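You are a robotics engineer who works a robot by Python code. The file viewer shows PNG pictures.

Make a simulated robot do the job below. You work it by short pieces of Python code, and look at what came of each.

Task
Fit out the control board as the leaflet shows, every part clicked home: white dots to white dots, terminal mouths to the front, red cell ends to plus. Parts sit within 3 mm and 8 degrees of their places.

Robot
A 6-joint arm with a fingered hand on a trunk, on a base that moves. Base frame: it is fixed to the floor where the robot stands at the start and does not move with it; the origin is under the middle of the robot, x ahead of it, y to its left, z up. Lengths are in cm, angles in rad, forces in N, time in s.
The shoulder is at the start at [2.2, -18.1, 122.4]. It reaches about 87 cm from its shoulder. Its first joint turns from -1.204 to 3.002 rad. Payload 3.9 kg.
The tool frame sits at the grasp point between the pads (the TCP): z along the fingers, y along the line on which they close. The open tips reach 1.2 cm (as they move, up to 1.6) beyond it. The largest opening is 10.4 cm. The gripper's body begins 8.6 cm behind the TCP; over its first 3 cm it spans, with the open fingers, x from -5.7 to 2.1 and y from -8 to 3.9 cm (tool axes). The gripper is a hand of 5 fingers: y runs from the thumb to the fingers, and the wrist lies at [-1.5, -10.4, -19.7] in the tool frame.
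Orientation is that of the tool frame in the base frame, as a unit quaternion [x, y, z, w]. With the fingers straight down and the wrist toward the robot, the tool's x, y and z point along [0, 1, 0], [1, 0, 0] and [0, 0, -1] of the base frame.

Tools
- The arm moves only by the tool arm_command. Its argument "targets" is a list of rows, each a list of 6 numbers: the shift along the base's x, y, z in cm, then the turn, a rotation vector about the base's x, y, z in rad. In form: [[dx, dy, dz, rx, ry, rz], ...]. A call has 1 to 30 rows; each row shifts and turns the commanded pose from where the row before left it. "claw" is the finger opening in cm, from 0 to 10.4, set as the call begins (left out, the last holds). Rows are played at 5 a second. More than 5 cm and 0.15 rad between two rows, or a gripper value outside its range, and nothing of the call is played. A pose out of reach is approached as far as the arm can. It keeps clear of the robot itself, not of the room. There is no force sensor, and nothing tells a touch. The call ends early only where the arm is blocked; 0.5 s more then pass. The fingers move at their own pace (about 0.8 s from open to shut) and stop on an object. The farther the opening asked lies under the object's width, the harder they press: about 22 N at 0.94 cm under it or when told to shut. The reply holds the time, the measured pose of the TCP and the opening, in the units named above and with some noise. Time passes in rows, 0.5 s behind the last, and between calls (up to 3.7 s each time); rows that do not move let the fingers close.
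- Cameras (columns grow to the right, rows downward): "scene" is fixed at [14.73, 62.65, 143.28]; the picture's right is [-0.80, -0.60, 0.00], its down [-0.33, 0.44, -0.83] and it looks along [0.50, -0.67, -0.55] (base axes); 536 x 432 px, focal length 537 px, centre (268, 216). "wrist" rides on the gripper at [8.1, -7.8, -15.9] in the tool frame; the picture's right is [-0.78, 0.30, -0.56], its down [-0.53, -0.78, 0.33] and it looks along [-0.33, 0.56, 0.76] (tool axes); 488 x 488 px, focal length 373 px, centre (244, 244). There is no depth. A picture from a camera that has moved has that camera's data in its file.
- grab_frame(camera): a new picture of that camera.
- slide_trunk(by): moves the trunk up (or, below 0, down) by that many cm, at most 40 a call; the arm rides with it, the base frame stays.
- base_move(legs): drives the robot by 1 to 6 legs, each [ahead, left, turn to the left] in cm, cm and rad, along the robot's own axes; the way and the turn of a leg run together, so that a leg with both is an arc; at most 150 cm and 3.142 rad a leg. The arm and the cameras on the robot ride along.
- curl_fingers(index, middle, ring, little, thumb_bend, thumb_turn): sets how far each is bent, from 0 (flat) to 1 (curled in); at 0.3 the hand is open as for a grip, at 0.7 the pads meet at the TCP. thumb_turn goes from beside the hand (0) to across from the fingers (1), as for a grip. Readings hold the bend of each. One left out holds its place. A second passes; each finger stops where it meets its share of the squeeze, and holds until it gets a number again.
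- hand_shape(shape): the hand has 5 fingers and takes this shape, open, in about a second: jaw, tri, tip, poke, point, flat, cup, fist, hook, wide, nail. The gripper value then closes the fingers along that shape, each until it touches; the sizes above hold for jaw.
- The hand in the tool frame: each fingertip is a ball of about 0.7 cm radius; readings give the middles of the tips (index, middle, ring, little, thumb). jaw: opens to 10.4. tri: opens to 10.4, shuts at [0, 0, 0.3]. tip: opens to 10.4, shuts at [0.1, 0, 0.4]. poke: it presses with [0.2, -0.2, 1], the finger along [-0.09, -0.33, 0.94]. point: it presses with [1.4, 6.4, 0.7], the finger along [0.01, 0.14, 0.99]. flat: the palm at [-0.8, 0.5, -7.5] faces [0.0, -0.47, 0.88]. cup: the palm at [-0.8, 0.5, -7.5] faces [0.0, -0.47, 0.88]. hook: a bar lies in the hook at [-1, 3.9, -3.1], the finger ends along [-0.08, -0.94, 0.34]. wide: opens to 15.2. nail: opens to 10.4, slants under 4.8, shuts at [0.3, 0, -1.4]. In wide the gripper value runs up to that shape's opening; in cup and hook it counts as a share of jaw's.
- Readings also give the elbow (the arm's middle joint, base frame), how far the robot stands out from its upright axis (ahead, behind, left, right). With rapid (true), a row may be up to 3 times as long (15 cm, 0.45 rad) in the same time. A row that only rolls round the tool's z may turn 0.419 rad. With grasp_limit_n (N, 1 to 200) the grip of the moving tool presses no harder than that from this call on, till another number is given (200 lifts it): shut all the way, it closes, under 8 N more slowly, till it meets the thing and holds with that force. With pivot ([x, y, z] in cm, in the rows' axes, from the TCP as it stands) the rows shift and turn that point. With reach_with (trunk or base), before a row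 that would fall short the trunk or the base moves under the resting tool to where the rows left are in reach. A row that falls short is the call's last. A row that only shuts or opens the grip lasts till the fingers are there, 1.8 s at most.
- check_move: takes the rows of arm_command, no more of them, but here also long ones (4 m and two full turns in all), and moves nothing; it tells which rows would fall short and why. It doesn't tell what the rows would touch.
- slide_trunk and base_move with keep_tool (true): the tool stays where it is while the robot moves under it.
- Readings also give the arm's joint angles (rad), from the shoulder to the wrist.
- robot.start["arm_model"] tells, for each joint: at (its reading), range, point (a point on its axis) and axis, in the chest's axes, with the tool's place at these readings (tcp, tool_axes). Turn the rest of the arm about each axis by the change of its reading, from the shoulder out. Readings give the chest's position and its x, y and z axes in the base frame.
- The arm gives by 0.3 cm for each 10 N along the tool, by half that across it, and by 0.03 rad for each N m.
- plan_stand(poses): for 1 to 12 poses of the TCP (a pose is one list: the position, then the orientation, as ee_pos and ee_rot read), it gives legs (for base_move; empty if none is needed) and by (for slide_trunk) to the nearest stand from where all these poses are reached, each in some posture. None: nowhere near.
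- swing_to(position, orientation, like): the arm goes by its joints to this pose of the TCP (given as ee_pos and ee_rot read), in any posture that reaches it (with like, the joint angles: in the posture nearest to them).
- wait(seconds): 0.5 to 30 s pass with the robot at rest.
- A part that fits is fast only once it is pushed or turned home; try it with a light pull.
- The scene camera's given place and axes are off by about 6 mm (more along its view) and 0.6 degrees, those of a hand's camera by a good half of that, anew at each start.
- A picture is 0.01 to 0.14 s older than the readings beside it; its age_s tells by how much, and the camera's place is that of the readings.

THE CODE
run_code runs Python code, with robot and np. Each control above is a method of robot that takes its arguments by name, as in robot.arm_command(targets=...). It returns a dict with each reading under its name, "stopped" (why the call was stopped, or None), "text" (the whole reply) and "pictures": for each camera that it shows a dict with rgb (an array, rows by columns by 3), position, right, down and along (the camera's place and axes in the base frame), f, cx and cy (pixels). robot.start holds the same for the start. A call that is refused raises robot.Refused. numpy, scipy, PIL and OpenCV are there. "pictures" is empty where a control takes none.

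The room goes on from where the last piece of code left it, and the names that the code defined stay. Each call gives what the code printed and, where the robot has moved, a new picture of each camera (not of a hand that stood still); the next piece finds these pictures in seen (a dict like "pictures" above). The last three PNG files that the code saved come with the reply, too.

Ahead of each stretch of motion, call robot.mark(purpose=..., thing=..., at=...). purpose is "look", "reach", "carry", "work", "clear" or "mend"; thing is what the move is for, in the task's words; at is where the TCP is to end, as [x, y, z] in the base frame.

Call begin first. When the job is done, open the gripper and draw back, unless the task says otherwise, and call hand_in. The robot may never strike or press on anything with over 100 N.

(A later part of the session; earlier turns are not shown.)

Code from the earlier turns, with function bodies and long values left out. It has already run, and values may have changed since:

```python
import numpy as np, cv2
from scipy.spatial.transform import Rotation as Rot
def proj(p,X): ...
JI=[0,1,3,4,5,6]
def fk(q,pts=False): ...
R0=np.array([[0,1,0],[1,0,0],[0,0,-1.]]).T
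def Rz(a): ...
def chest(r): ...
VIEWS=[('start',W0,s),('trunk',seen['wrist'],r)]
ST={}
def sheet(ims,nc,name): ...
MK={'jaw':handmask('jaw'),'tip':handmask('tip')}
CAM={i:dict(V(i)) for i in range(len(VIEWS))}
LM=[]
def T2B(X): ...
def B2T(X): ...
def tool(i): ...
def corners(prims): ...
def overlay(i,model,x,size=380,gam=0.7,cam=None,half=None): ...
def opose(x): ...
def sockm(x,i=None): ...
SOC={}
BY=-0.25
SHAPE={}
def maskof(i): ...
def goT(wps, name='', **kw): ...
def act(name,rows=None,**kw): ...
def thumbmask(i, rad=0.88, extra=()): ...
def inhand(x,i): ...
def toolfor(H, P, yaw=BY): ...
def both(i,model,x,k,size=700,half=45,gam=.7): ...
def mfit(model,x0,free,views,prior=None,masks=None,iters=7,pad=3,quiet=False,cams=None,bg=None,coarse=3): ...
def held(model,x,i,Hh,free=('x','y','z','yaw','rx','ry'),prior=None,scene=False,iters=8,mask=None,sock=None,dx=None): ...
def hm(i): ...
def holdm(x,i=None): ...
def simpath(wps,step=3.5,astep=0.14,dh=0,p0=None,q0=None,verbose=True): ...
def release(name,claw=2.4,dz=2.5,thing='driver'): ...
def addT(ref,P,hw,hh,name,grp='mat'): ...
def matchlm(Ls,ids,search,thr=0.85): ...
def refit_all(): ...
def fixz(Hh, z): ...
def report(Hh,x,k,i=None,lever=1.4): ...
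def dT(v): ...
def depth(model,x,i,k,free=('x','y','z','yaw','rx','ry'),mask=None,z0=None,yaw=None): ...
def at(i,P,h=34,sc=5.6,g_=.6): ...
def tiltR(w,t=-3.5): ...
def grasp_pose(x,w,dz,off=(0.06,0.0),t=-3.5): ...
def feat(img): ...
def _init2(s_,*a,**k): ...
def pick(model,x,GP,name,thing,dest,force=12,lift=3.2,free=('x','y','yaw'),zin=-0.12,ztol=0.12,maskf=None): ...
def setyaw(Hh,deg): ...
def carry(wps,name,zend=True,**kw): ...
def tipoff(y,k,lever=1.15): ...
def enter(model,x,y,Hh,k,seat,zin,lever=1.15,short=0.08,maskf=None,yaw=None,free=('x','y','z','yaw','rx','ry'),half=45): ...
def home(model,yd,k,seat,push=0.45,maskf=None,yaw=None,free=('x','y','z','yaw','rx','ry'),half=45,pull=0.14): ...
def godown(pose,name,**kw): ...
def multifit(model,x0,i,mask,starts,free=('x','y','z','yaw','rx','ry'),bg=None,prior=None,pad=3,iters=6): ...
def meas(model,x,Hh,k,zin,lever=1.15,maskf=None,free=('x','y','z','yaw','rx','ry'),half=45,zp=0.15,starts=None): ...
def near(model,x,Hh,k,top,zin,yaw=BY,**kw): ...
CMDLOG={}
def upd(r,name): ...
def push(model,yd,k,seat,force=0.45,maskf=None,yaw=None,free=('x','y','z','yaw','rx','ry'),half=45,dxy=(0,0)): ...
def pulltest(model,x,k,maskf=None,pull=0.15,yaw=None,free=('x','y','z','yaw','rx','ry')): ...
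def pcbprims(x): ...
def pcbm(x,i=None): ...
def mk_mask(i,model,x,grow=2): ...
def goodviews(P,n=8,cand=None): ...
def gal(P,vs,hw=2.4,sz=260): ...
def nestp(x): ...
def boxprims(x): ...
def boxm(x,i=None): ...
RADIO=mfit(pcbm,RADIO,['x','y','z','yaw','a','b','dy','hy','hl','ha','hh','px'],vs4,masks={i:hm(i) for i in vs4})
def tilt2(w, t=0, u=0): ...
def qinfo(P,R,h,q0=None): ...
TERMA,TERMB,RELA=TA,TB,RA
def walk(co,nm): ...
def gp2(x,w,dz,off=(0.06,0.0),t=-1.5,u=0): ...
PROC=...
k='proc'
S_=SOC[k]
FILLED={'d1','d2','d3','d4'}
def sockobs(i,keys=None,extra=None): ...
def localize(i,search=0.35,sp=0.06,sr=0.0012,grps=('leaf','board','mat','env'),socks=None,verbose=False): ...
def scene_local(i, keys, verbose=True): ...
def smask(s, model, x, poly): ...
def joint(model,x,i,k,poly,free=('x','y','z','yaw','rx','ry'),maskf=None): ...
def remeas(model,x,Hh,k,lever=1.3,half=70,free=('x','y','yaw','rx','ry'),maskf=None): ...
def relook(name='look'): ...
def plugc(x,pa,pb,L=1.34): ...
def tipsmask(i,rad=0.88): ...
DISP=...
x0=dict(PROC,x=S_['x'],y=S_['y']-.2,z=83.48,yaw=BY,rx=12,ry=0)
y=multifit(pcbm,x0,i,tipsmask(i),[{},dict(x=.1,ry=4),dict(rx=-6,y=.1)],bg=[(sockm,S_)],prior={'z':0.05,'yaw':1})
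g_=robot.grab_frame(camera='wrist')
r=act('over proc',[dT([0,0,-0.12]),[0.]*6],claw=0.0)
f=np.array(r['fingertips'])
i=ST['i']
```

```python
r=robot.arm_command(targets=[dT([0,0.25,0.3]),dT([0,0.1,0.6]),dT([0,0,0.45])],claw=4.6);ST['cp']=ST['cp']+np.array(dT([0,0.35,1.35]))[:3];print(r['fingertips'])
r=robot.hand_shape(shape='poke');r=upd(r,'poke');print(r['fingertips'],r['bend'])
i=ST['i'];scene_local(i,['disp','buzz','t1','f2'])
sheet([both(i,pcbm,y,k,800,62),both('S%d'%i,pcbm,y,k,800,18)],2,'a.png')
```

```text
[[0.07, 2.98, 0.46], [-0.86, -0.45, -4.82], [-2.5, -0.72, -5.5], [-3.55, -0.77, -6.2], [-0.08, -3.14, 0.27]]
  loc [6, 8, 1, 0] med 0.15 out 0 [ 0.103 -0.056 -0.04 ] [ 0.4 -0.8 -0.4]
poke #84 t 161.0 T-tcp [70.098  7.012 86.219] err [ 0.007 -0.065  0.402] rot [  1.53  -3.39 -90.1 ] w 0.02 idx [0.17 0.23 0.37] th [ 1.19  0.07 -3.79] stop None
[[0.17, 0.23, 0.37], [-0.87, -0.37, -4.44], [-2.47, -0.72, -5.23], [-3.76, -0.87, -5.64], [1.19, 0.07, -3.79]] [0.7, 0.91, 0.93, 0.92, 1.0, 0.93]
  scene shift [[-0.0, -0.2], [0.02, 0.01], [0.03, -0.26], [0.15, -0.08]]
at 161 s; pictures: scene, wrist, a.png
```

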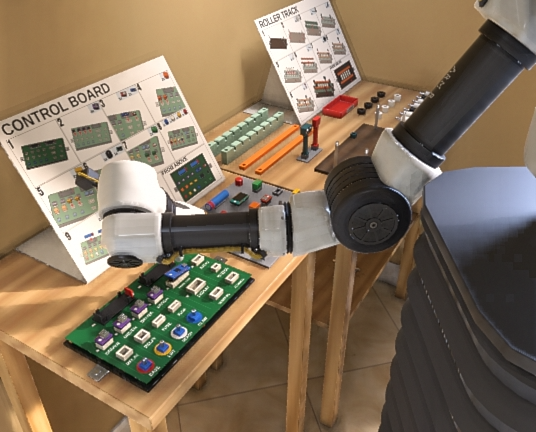

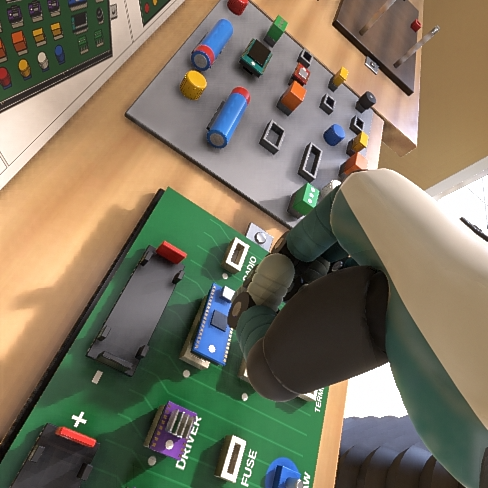

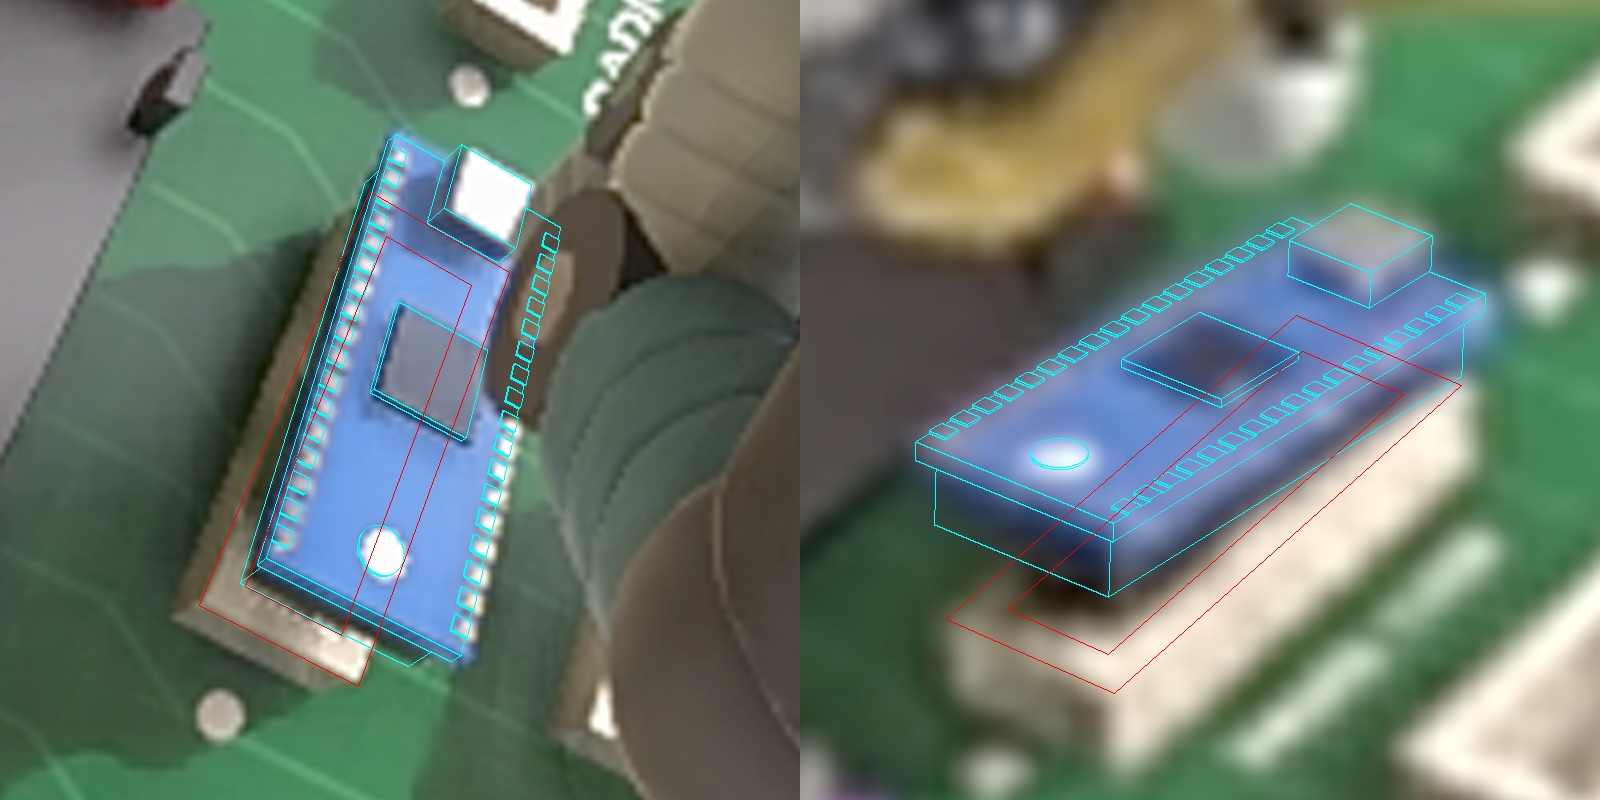

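```python
MK['poke']=MK['tip'].copy()
cv2.fillPoly(MK['poke'],[np.array([[226,305],[240,280],[255,255],[275,235],[340,200],[340,400],[270,402],[248,385],[244,350],[234,330]],np.int32)],1)
SHAPE[ST['i']]='poke'
ST['ez']=0.33
robot.mark(purpose='work',thing='processor',at=T2B([70.1,7.58,84.16]).tolist())
r=act('poke proc',[dT([0,0.35,-0.4]),dT([0,0.22,-0.6]),dT([0,0,-0.4]),dT([0,0,-0.25]),dT([0,0,-0.25]),[0.]*6])
print('force %.0f'%((ST['p'][2]-ST['cp'][2]-ST['ez'])/0.03))
f=np.array(r['fingertips']);print(B2T(ST['p']+ST['R']@f[0]));i=ST['i'];scene_local(i,['disp','buzz','t1','f2'])
x0=dict(PROC,x=S_['x'],y=S_['y']-.1,z=83.42,yaw=BY,rx=6,ry=0)
y=multifit(pcbm,x0,i,maskof(i),[{},dict(rx=5,y=-.1),dict(rx=-6,y=.1),dict(rx=-12,y=.2)],bg=[(sockm,S_)],prior={'z':0.05,'yaw':1})
sheet([both(i,pcbm,y,k,800,62),both('S%d'%i,pcbm,y,k,800,18)],2,'a.png')
```

```text
loc [3, 6, 1, 4] med 0.09 out 0 [ 0.13  -0.048  0.037] [ 1.2 -0.6  0.1]
poke proc #85 t 162.4 T-tcp [70.108  7.599 84.572] err [ 0.017 -0.048  0.655] rot [  1.68  -3.6  -90.18] w 0.02 idx [ 0.37 -0.16  0.21] th [ 0.65 -0.45 -4.12] stop None
force 11
[70.49   7.753 84.381]
  scene shift [[-0.02, -0.21], [0.0, 0.02], [0.05, -0.25], [0.12, -0.16]]
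    x=70.396 y=7.380 z=83.440 yaw=0.257 rx=6.913 ry=0.108 cost 1.208
    x=70.327 y=7.280 z=83.315 yaw=-0.214 rx=8.333 ry=-3.269 cost 1.249
    x=70.376 y=7.469 z=83.409 yaw=2.685 rx=0.639 ry=-0.132 cost 1.255
    x=70.368 y=7.481 z=83.436 yaw=2.382 rx=2.082 ry=-3.277 cost 1.267
at 163 s; pictures: scene, wrist, a.png
```

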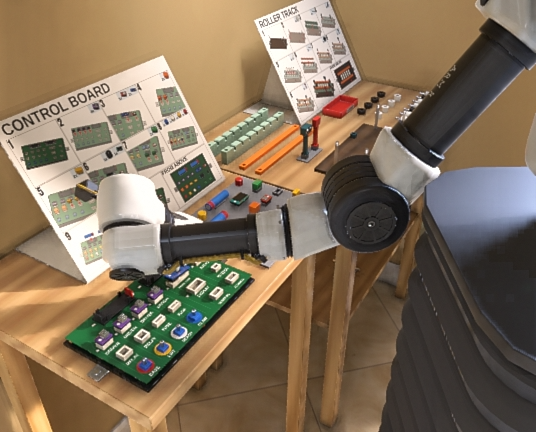

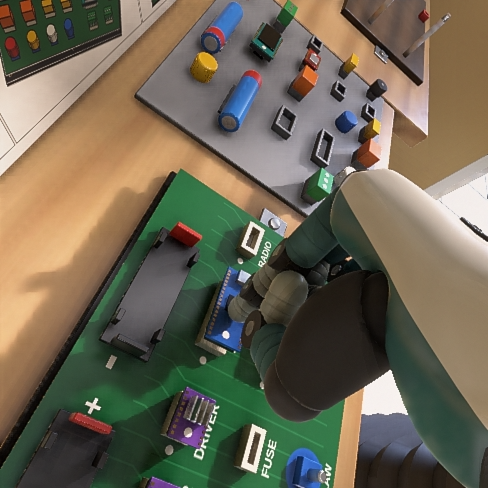

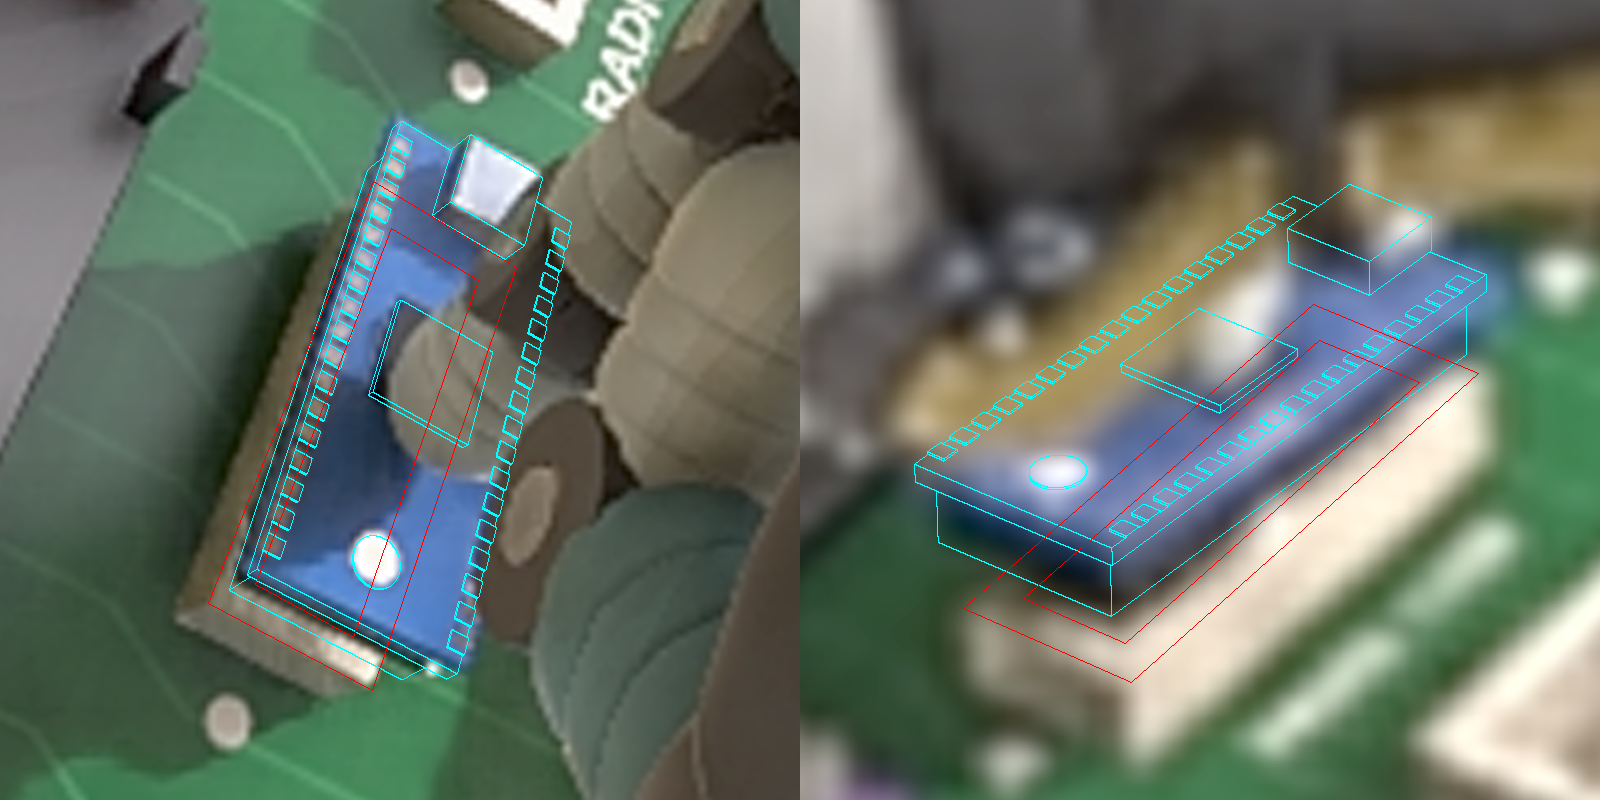

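```python
PV3=[[-1.5,2.7,0],[.9,2.7,0],[.75,2.0,0],[.45,1.3,0],[.1,.6,0],[-.4,0,0],[-.3,-1,0],[-.4,-2.6,0],[-1.5,-2.6,0]]
def pokemask(i):
    m=maskof(i).copy();p,R=tool(i);f=np.array(VIEWS[i][2]['fingertips'])
    for X,rr in((f[0]+[0,0,0],.82),(f[0]+[0,.5,-.9],.85),(f[0]+[0,1,-1.8],.95),(f[4],.9),(f[4]+[.2,-1.0,.6],1.0)):
        X=p+R@X;uv=proj(CAM[i],X);cv2.circle(m,(int(round(uv[0]*8-4)),int(round(uv[1]*8-4))),int(8*rr*372.8/np.linalg.norm(X-CAM[i]['position'])),1,-1,shift=3)
    return m
y2=joint(pcbm,y,i,k,PV3,maskf=pokemask)
print(plugc(y2,.45,1.75,1.38));print(plugc(y2,.83,2.15,.68))
sheet([both(i,pcbm,y2,k,800,62),both('S%d'%i,pcbm,y2,k,800,18)],2,'a.png')
```

```text
two rays [70.402  7.387 83.454] [array([-0.1,  0.1]), array([ 0.2, -0.2])]
x=70.404 y=7.377 yaw=0.349 rx=7.013 ry=0.782 rms 12.6 [85]
[[-0.342 -1.634 -0.437]
 [-0.357  1.84  -0.01 ]
 [ 0.558 -1.629 -0.449]
 [ 0.543  1.845 -0.022]]
[[-0.71  -2.119  0.214]
 [-0.729  2.149  0.739]
 [ 0.95  -2.109  0.191]
 [ 0.931  2.159  0.716]]
at 163 s; pictures: a.png
```

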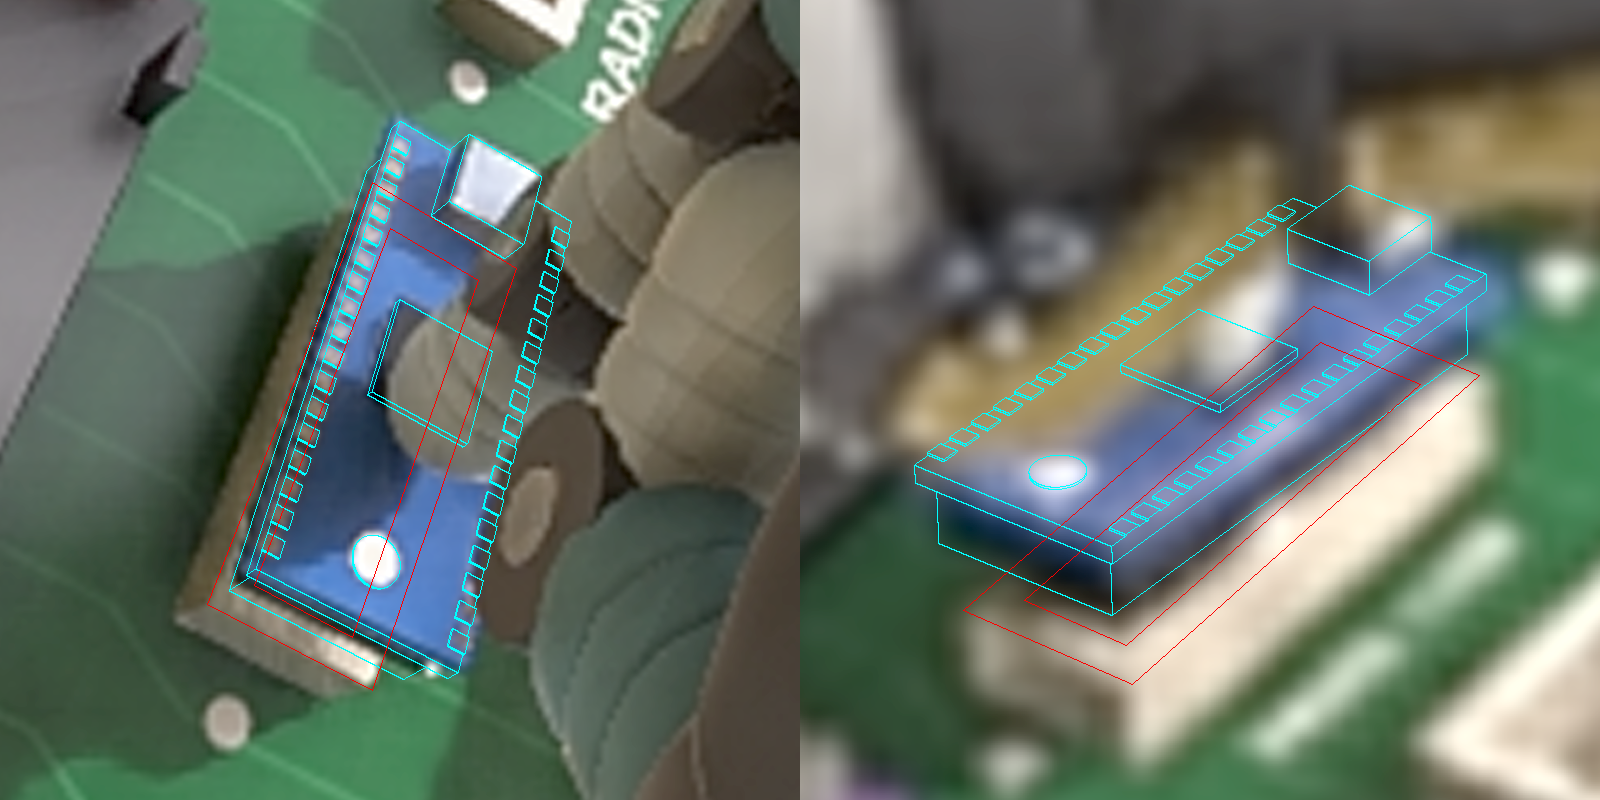

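```python
def procstate(starts=None,x0=None):
    i=ST['i'];print('force %.0f'%((ST['p'][2]-ST['cp'][2]-ST['ez'])/0.03),'ball',B2T(ST['p']+ST['R']@np.array(ST['r']['fingertips'][0])));scene_local(i,['disp','buzz','t1','f2'],False)
    x0=x0 or dict(PROC,x=S_['x'],y=S_['y'],z=83.42,yaw=BY,rx=0,ry=0)
    y=multifit(pcbm,x0,i,pokemask(i),starts or [{},dict(rx=6,y=-.1,x=.05),dict(rx=-6,y=.1),dict(z=-.38),dict(z=-.2,rx=3)],bg=[(sockm,S_)],prior={'z':0.05,'yaw':1})
    print(np.round(plugc(y,.45,1.75,1.38),2).tolist())
    sheet([both(i,pcbm,y,k,800,62),both('S%d'%i,pcbm,y,k,800,18)],2,'a.png');return y
r=act('drag proc',[dT([-0.08,-0.2,0]),dT([-0.08,-0.2,-0.08]),[0.]*6]);y=procstate()
```

```text
loc [3, 6, 1, 4] med 0.11 out 0 [ 0.1   -0.036  0.036] [1.  0.7 0.3]
drag proc #86 t 163.4 T-tcp [70.083  7.408 84.542] err [0.151 0.161 0.705] rot [  1.96  -3.56 -90.11] w 0.02 idx [ 0.37 -0.16  0.21] th [ 0.65 -0.45 -4.12] stop None
force 12 ball [70.465  7.563 84.353]
    x=70.361 y=7.320 z=83.440 yaw=0.232 rx=9.337 ry=-0.337 cost 1.231
    x=70.356 y=7.330 z=83.435 yaw=0.340 rx=8.846 ry=-0.802 cost 1.234
    x=70.345 y=7.462 z=83.472 yaw=2.472 rx=3.944 ry=-2.654 cost 1.280
    x=70.246 y=7.298 z=83.181 yaw=2.642 rx=3.253 ry=-2.803 cost 1.281
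[[-0.36, -1.62, -0.52], [-0.37, 1.83, 0.05], [0.54, -1.62, -0.52], [0.53, 1.83, 0.05]]
at 163 s; pictures: scene, wrist, a.png
```

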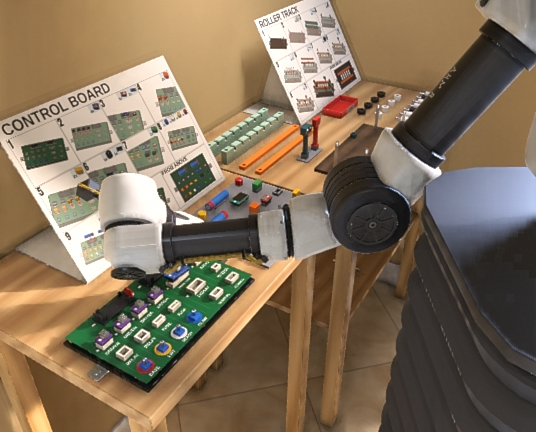

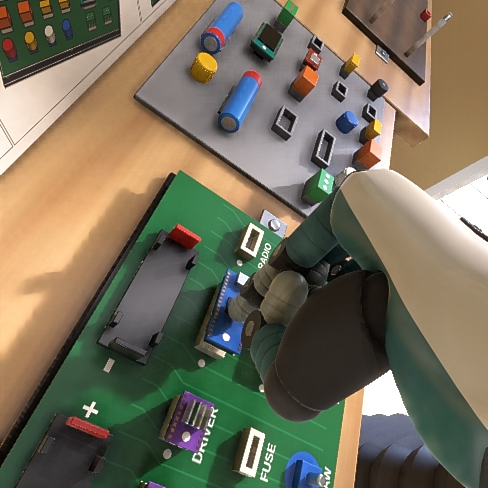

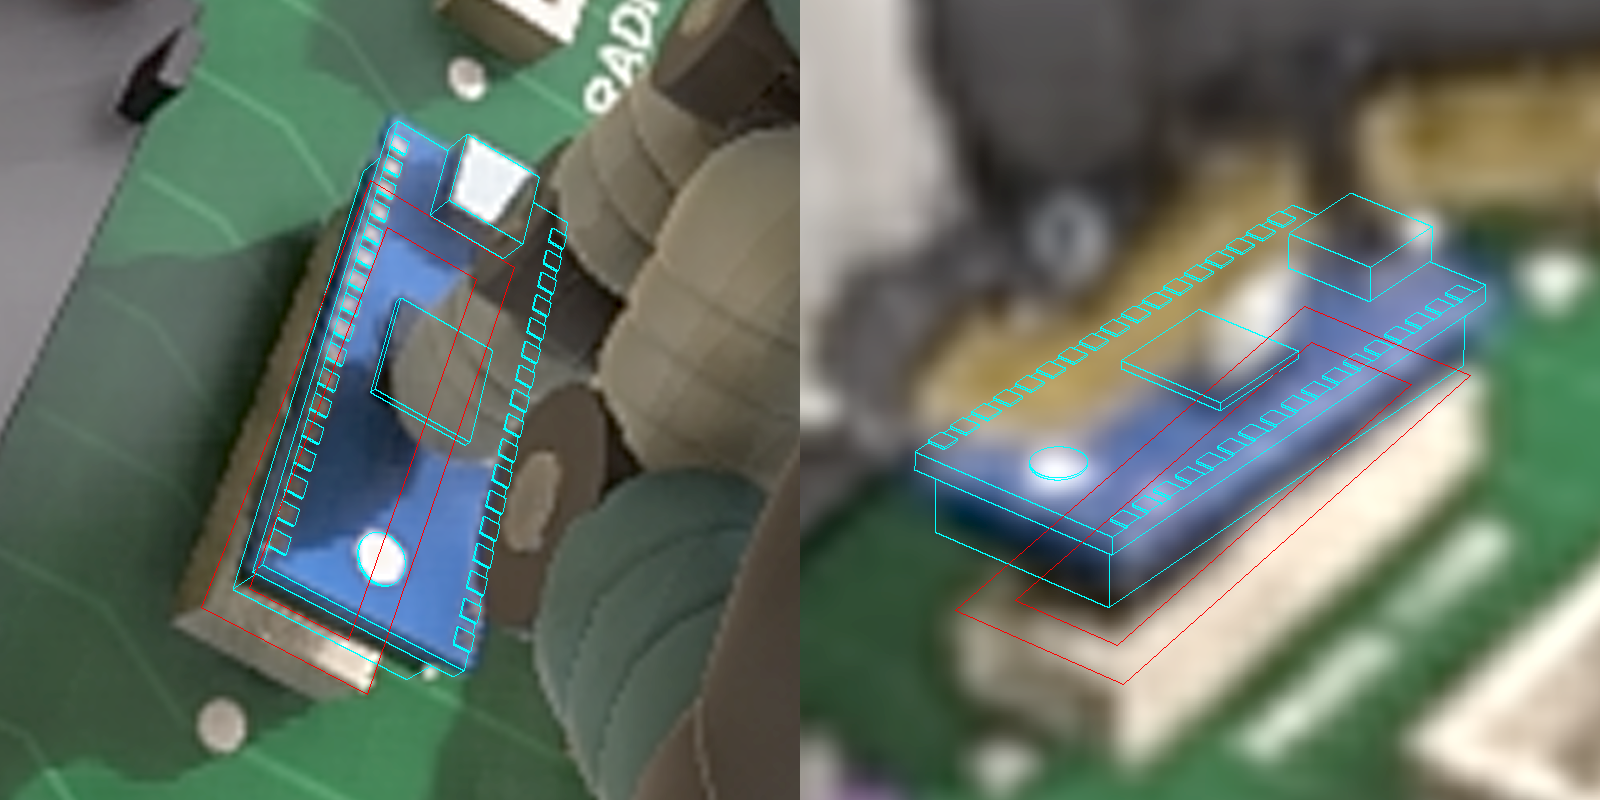

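```python
r=act('press proc',[dT([-0.04,0.05,-0.27]),dT([-0.04,0.05,-0.27]),dT([0,0,-0.26]),[0.]*6]);y=procstate()
```

```text
loc [0, 6, 1, 4] med 0.15 out 0 [ 0.151 -0.044  0.039] [ 1.1 -0.7 -0.1]
press proc #87 t 164.6 T-tcp [70.014  7.572 84.152] err [0.162 0.226 1.114] rot [  2.27  -3.88 -90.07] w 0.02 idx [ 0.37 -0.16  0.21] th [ 0.65 -0.45 -4.12] stop None
force 26 ball [70.398  7.728 83.965]
    x=70.285 y=7.458 z=82.995 yaw=0.400 rx=-0.874 ry=-2.106 cost 1.379
    x=70.407 y=7.470 z=83.453 yaw=-1.733 rx=6.588 ry=3.889 cost 1.426
    x=70.320 y=7.543 z=83.428 yaw=-2.877 rx=6.494 ry=-5.556 cost 1.437
    x=70.257 y=7.394 z=83.179 yaw=-1.783 rx=4.853 ry=-2.433 cost 1.442
[[-0.39, -1.76, -0.69], [-0.41, 1.74, -0.74], [0.51, -1.75, -0.65], [0.49, 1.75, -0.71]]
at 165 s; pictures: scene, wrist, a.png
```

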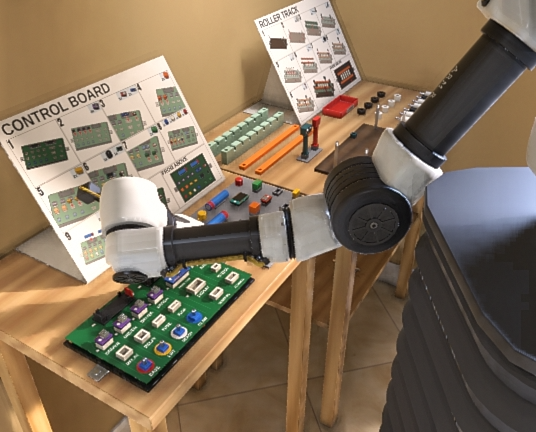

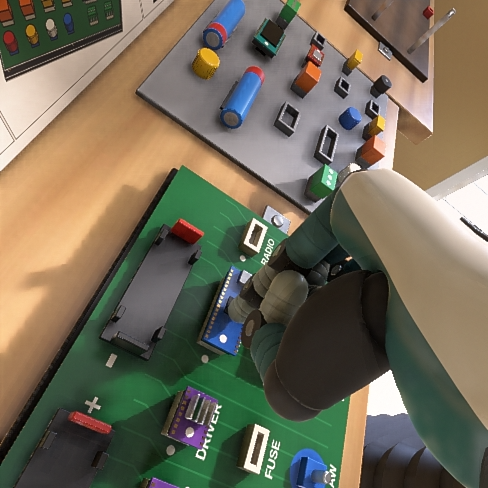

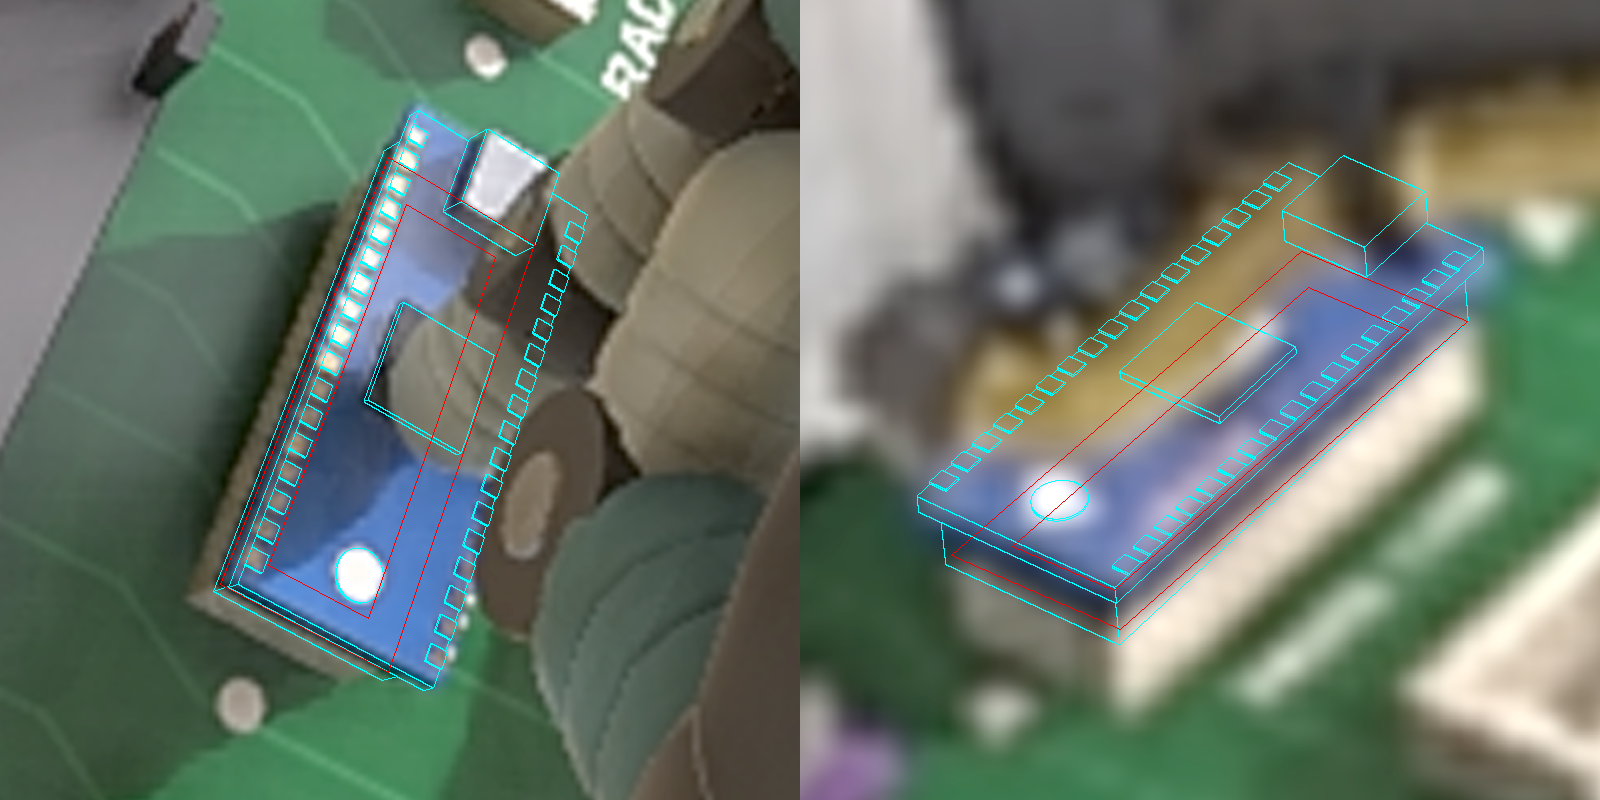

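```python
robot.mark(purpose='clear',thing='processor',at=T2B([70.0,6.5,86.8]).tolist())
rows=[dT([0.1,0,0.8]),dT([0.1,-0.2,1.4]),dT([0,-0.8,1.3])]
r=robot.arm_command(targets=rows);ST['cp']=ST['cp']+np.sum(rows,0)[:3]
FILLED.add('proc')
r=upd(robot.hand_shape(shape='tip'),'clear proc');i=ST['i']
y=mfit(pcbm,dict(PROC,x=S_['x'],y=S_['y'],z=83.0,yaw=BY,rx=0,ry=0),['x','y','z','yaw','rx','ry'],[i],masks={i:thumbmask(i)},bg=[(sockm,S_)],iters=5,prior={'z':.1})
sheet([both(i,pcbm,y,k,700,62),both('S%d'%i,pcbm,y,k,700,18)],2,'a.png')
vs4=[9,11,51,7,70,74,77,84];RADIO=mfit(pcbm,dict(RADIO,hb=.68,nz=.7,nh=.75,na=.59,nb=1.09),['x','y','z','yaw','a','b','dy','hy','hl','ha','hh','px','i','hb'],vs4,masks={j:hm(j) if j<60 else maskof(j) for j in vs4},coarse=0)
GP=gp2(RADIO,RADIO['yaw']-270,0.0,off=(0.0,-0.08),t=-2.5);print(GP[0])
wps=[(GP[0]+[0,3,4.5],GP[1]),(GP[0]+[0,0,3.0],GP[1])];Q=simpath(wps)
```

```text
loc [9, 7, 1, 0] med 0.12 out 0 [ 0.092 -0.068 -0.063] [0.4 0.2 0.1]
clear proc #88 t 166.7 T-tcp [70.049  6.381 86.76 ] err [-0.002  0.035  0.223] rot [  1.59  -3.37 -90.08] w 9.72 idx [0.03 5.61 0.3 ] th [ 0.13 -5.6   0.27] stop None
x=70.296 y=7.481 z=83.071 yaw=0.054 rx=-0.722 ry=3.403 rms 11.6 [88]
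x=70.536 y=-22.692 z=81.918 yaw=179.708 a=0.814 b=1.201 dy=0.757 hy=-0.387 hl=0.606 ha=0.515 hh=0.216 px=0.724 i=0.095 hb=0.588 rms 9.7 [9, 11, 51, 7, 70, 74, 77, 84]
[ 70.535 -22.772  81.921]
rows 10 sig 0.31 lim 0.13 body 0.15 maxstep 0.08 end [ 0.069  0.596  1.311 -0.023 -1.717  1.995]
at 167 s; pictures: scene, wrist, a.png
```

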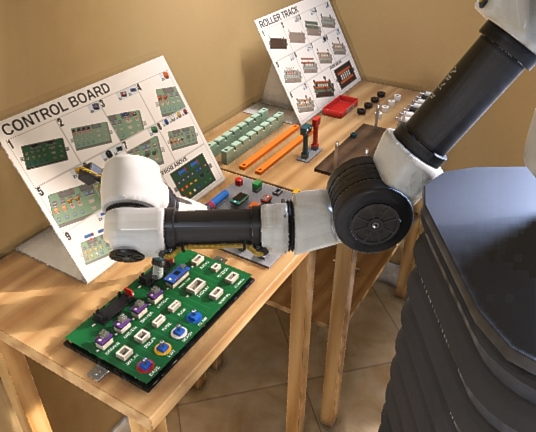

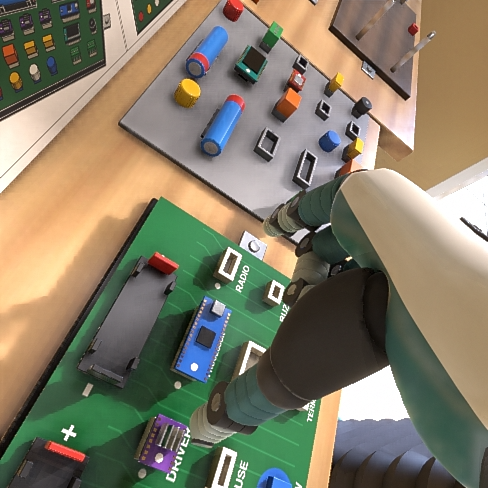

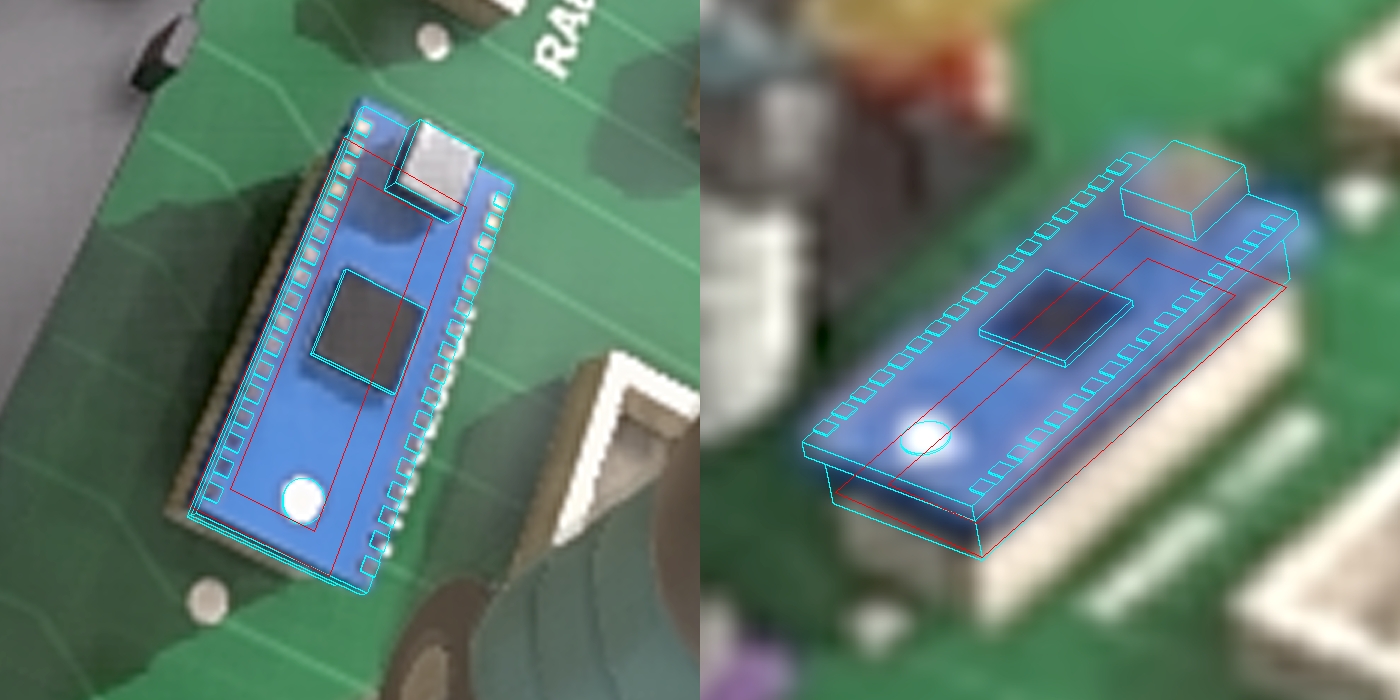

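```python
robot.mark(purpose='reach',thing='radio',at=T2B(GP[0]).tolist())
r=goT([(GP[0]+[0,2.5,4.2],GP[1]),(GP[0]+[0,0,2.6],GP[1])],'over radio',claw=2.9,extra=1)
i=ST['i'];y=mfit(pcbm,RADIO,['x','y','yaw'],[i],masks={i:thumbmask(i)},iters=4)
sheet([overlay(i,pcbm,y,700,.6,half=60)],1,'a.png')
```

```text
loc [0, 0, 2, 0] med 0.47 out 1 [ 0.065 -0.037 -0.031] [-0.2 -0.8  0. ]
over radio #89 t 169.4 T-tcp [ 70.248 -22.887  84.344] err [-0.29  -0.08   0.045] rot [ -2.11  -1.73 -90.43] w 3.01 idx [-0.03  2.09  0.39] th [-0.07 -2.21  0.33] stop None
x=70.466 y=-22.712 yaw=179.646 rms 8.8 [89]
at 169 s; pictures: scene, wrist, a.png
```

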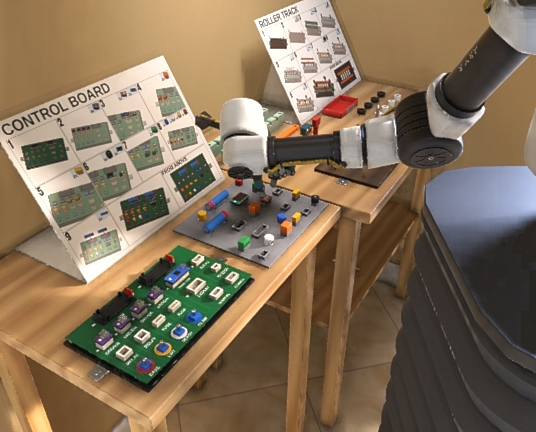

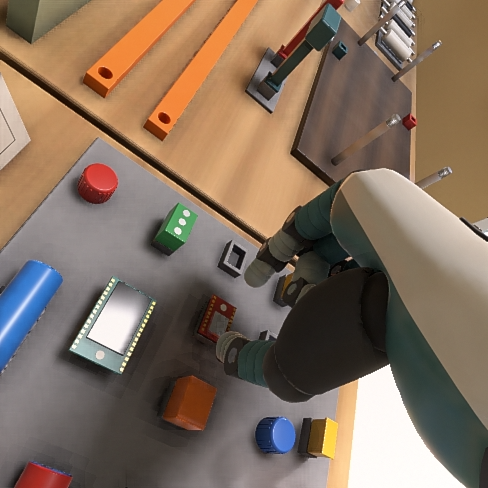

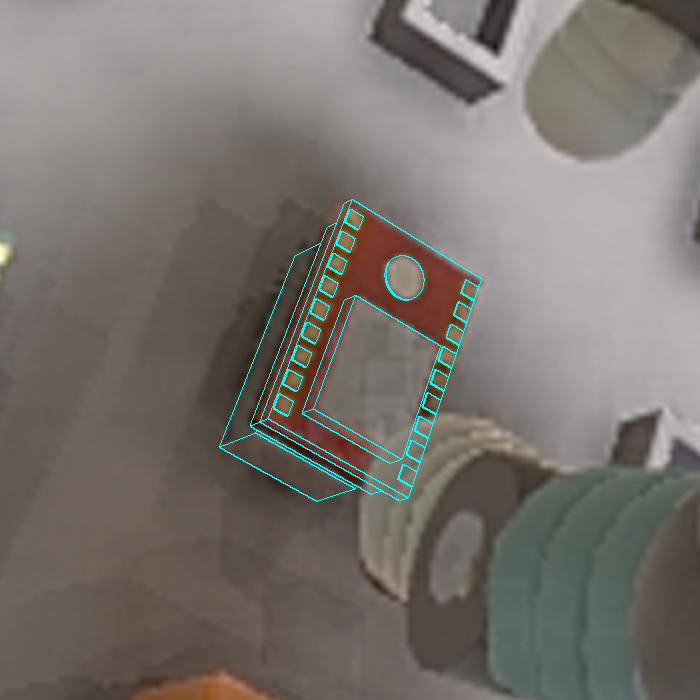

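```python
vn=[70,74,77,84,88]
for nm,P_,extra in[('n3',[70.55,-27.5],[49,51,35]),('n4',[66.05,-23.1],[]),('n5',[61.5,-23.6],[49,50,51])]:
    s_=dict(x=P_[0],y=P_[1],z=81.2,a=.5,b=.75,t=.245,h=.75,dp=.75,yaw=-.3)
    vs_=[j for j in vn+extra if 10<proj(CAM[j],T2B(P_+[81]))[0]<478 and 10<proj(CAM[j],T2B(P_+[81]))[1]<478 and not hm(j)[tuple(proj(CAM[j],T2B(P_+[81])).astype(int)[::-1])]]
    SOC[nm]=mfit(sockm,s_,['x','y'],vs_,masks={j:hm(j) for j in vs_})
sheet([overlay(j,sockm,SOC[nm],300,.6) for nm in('n3','n4','n5') for j in(70,88,50,89)],4,'b.png')
FIX={'tA':(boxm,TERMA),'rA':(boxm,RELA),'disp':(pcbm,DISP),'radio':(pcbm,RADIO),'tB':(boxm,TERMB)}
def sockobs(i,keys=None,extra=None):
    out=[];m=maskof(i).copy()|thumbmask(i)
    f=np.array(VIEWS[i][2]['fingertips']);p,R=tool(i)
    for X in [f[0],f[0]+[0,.4,-1],f[0]+[0,.8,-2],f[0]+[0,1.2,-3],[0,0,0.4]]:
        uv=proj(CAM[i],p+R@np.array(X));cv2.circle(m,(int(uv[0]),int(uv[1])),20,1,-1)
    items=[(k,sockm,s) for k,s in SOC.items() if 'a' in s and k not in FILLED]+[('part '+k,*v) for k,v in FIX.items()]
    for k,model,s in items:
        pos,Rs,pr=model(s);uv=proj(CAM[i],corners(pr)@Rs.T+pos)
        if (pos-CAM[i]['position'])@CAM[i]['along']<5 or uv.min()<1 or uv.max()>487:continue
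        hmk=np.zeros((488,488),np.uint8);cv2.fillConvexPoly(hmk,cv2.convexHull(np.round(uv).astype(np.int32)),1)
        if (hmk&m).sum()>0.1*hmk.sum() or np.linalg.norm(pos-CAM[i]['position'])>38:continue
        y_=mfit(model,s,['x','y'],[i],masks={i:m},iters=4,coarse=2,quiet=True,pad=2)
        out.append((k,pos,proj(CAM[i],opose(y_)[0]),y_['rms']))
    return out
localize(i,verbose=True);ST['p'],ST['R']=tool(i);print(B2T(ST['p']))
y=mfit(pcbm,RADIO,['x','y','yaw'],[i],masks={i:thumbmask(i)},iters=4)
```

```text
x=70.493 y=-27.526 rms 10.6 [70, 74, 77, 84, 88]
x=66.017 y=-23.088 rms 5.1 [70, 74, 77, 84, 88]
x=61.515 y=-23.672 rms 6.8 [70, 74, 77, 84, 88, 49, 50, 51]
   [('radio', 0.79), ('tA', 0.09), ('n3', 1.07), ('part tA', 1.03), ('part rA', 1.01), ('part disp', 1.64)]
  loc [0, 0, 2, 4] med 1.02 out 4 [ 0.062 -0.035 -0.04 ] [-0.5 -1.1 -0.2]
[ 70.247 -22.888  84.336]
x=70.471 y=-22.711 yaw=179.562 rms 8.8 [89]
at 169 s; pictures: b.png
```

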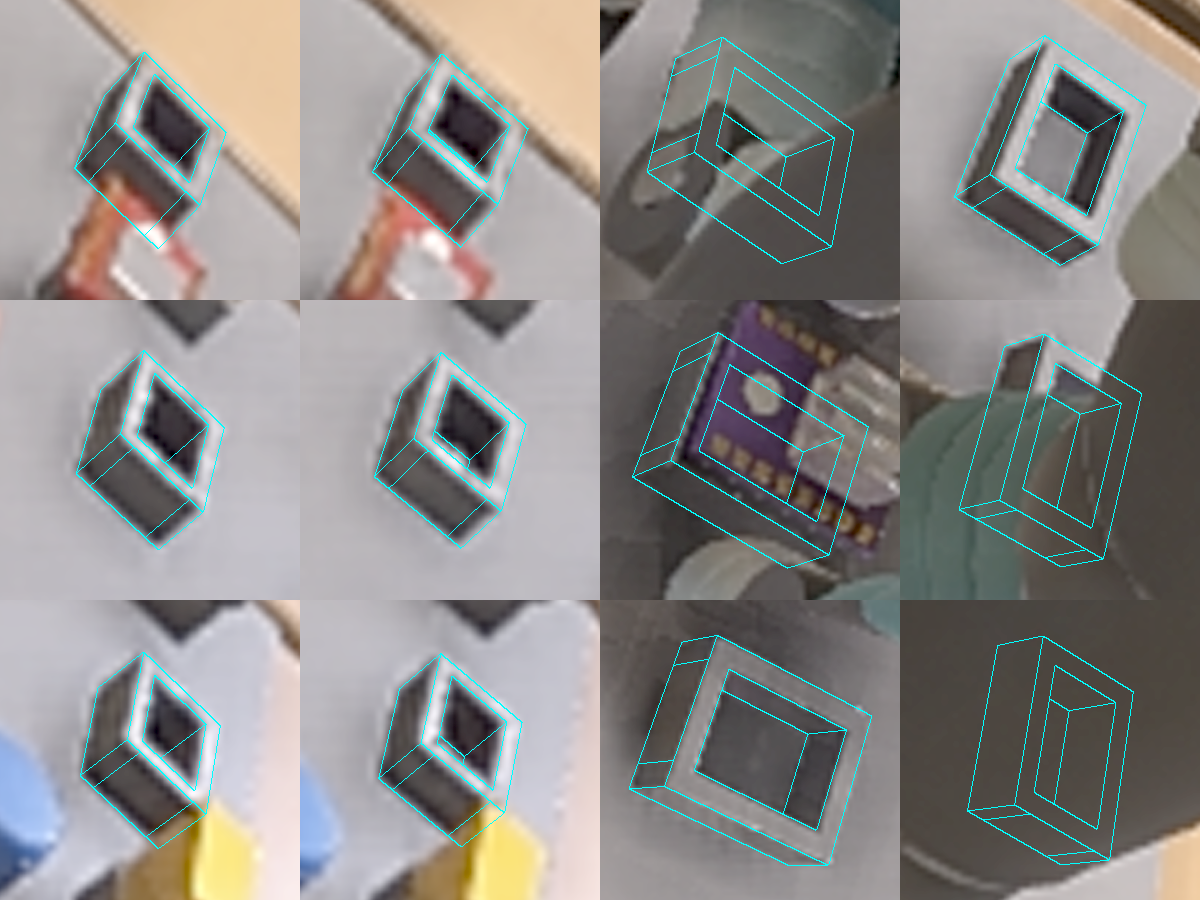

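```python
GP=gp2(y,y['yaw']-270,0.02,off=(0.0,-0.1),t=-2.5)
r=goT([(GP[0]+[0,0,1.5],GP[1]),GP],'at radio',step=1.0,extra=1)
i=ST['i'];y=mfit(pcbm,y,['x','y','yaw'],[i],masks={i:thumbmask(i)},iters=4)
print(inhand(y,i)[0])
sheet([overlay(i,pcbm,y,700,.6,half=80)],1,'a.png')
```

```text
loc [0, 0, 1, 2] med 1.11 out 2 [-0.004 -0.012 -0.014] [-0.1 -0.1 -0.6]
at radio #90 t 170.6 T-tcp [ 70.68  -22.673  82.154] err [-0.08   0.056  0.249] rot [ -2.17  -1.66 -90.49] w 3.01 idx [-0.03  2.09  0.39] th [-0.07 -2.21  0.33] stop None
x=70.426 y=-22.700 yaw=179.579 rms 9.9 [90]
[-0.252  0.019  0.238]
at 171 s; pictures: scene, wrist, a.png
```

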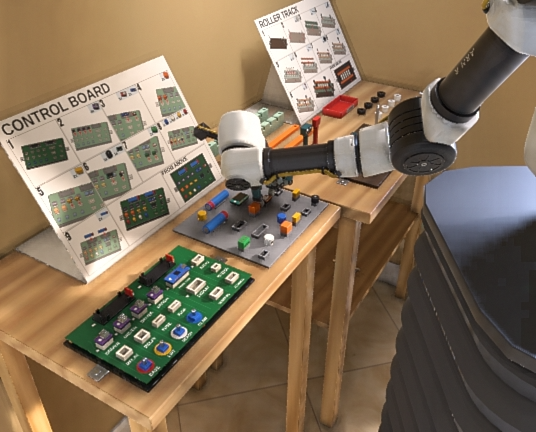

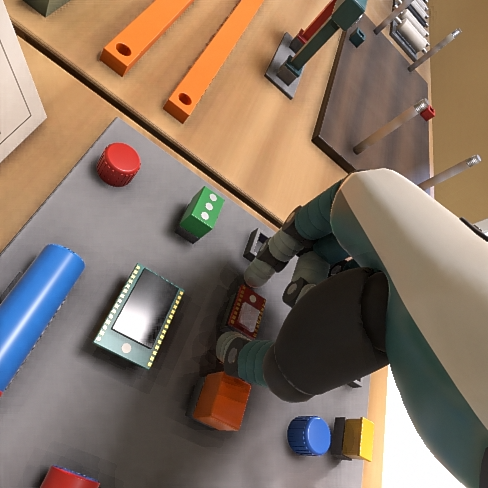

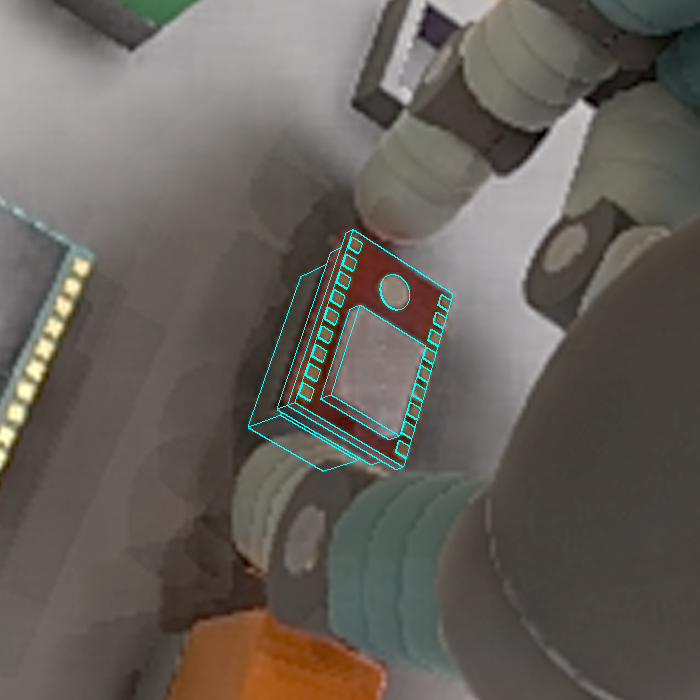

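```python
row=dT([-0.22,-0.03,-0.24]);r=robot.arm_command(targets=[row,[0.]*6]);ST['cp']=ST['cp']+row[:3]
robot.mark(purpose='carry',thing='radio',at=T2B([70.26,1.74,82.9]).tolist())
for L in LM:
    if L['name'] in('radio','radiocan'):L['gone']=True
FIX.pop('radio');H0_=(np.array([-0.03,0.0,-0.05]),inhand(y,i)[1]);lift=3.4
r=act('lift radio',[[0.]*6,[0,0,.15*lift,0,0,0],[0,0,.35*lift,0,0,0],[0,0,.5*lift,0,0,0]],claw=0.0,grasp_limit_n=9)
RADIO.update(nest=0,hb=.66)
i=ST['i'];y,Hr=held(pcbm,RADIO,i,H0_,prior={'z':0.1})
print(np.degrees(Rot.from_matrix(R0@Hr[1]).as_euler('xyz')))
sheet([overlay(i,pcbm,y,700,.6,half=60),at('S%d'%i,[y['x'],y['y'],y['z']],25,14)],2,'a.png')
Pn=toolfor(Hr,[SOC['radio']['x'],SOC['radio']['y'],84.0],BY);print(Pn[0])
def yawpath(P0,R0_,P1,R1,n,sign):
    # waypoints that turn about the vertical in a chosen sense
    a=np.degrees(np.arctan2((R1@R0_.T)[1,0],(R1@R0_.T)[0,0]));a=a%360 if sign>0 else -((-a)%360)
    res=Rot.from_matrix(Rz(np.radians(-a))@R1@R0_.T).as_rotvec()
    return [(np.array(P0)+(np.array(P1)-P0)*t,Rz(np.radians(a*t))@Rot.from_rotvec(res*t).as_matrix()@R0_) for t in np.arange(1,n+1)/n]
p0=B2T(ST['p']);wps=yawpath(p0+[0,0,1.0],ST['R'],Pn[0]+[0,0,1.8],Pn[1],4,+1)+[Pn]
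Q=simpath(wps,astep=0.145);print(np.round(Q[::3][:,JI],2))
```

```text
loc [0, 0, 1, 4] med 1.10 out 3 [-0.011 -0.052 -0.075] [-0.1 -0.2  0.1]
lift radio #91 t 173.1 T-tcp [ 70.389 -22.79   85.308] err [-0.151 -0.03   0.243] rot [ -2.11  -1.72 -90.36] w 2.18 idx [0.15 1.65 0.28] th [-0.05 -1.6   0.17] stop None
x=70.334 y=-22.975 z=85.422 yaw=180.579 rx=-2.055 ry=-0.128 rms 10.7 [91]
  in hand [-0.053  0.19  -0.106] [ -3.427   3.612 -88.994]
[ -4.491   0.155 -89.049]
[70.203  1.56  83.879]
rows 24 sig 0.28 lim 0.26 body 0.58 maxstep 0.23 end [ 0.157  0.643  1.376  1.301 -1.265 -1.207]
[[ 0.06  0.6   1.35 -0.02 -1.75  2.  ]
 [-0.05  0.59  1.5  -0.08 -1.6   1.78]
 [-0.19  0.61  1.65 -0.1  -1.39  1.53]
 [-0.29  0.65  1.74 -0.05 -1.13  1.27]
 [-0.35  0.7   1.77  0.11 -0.87  0.93]
 [-0.34  0.76  1.78  0.46 -0.71  0.41]
 [-0.23  0.8   1.73  0.95 -0.75 -0.26]
 [-0.02  0.75  1.58  1.28 -1.03 -0.86]
 [ 0.16  0.64  1.38  1.3  -1.26 -1.21]]
at 173 s; pictures: scene, wrist, a.png
```

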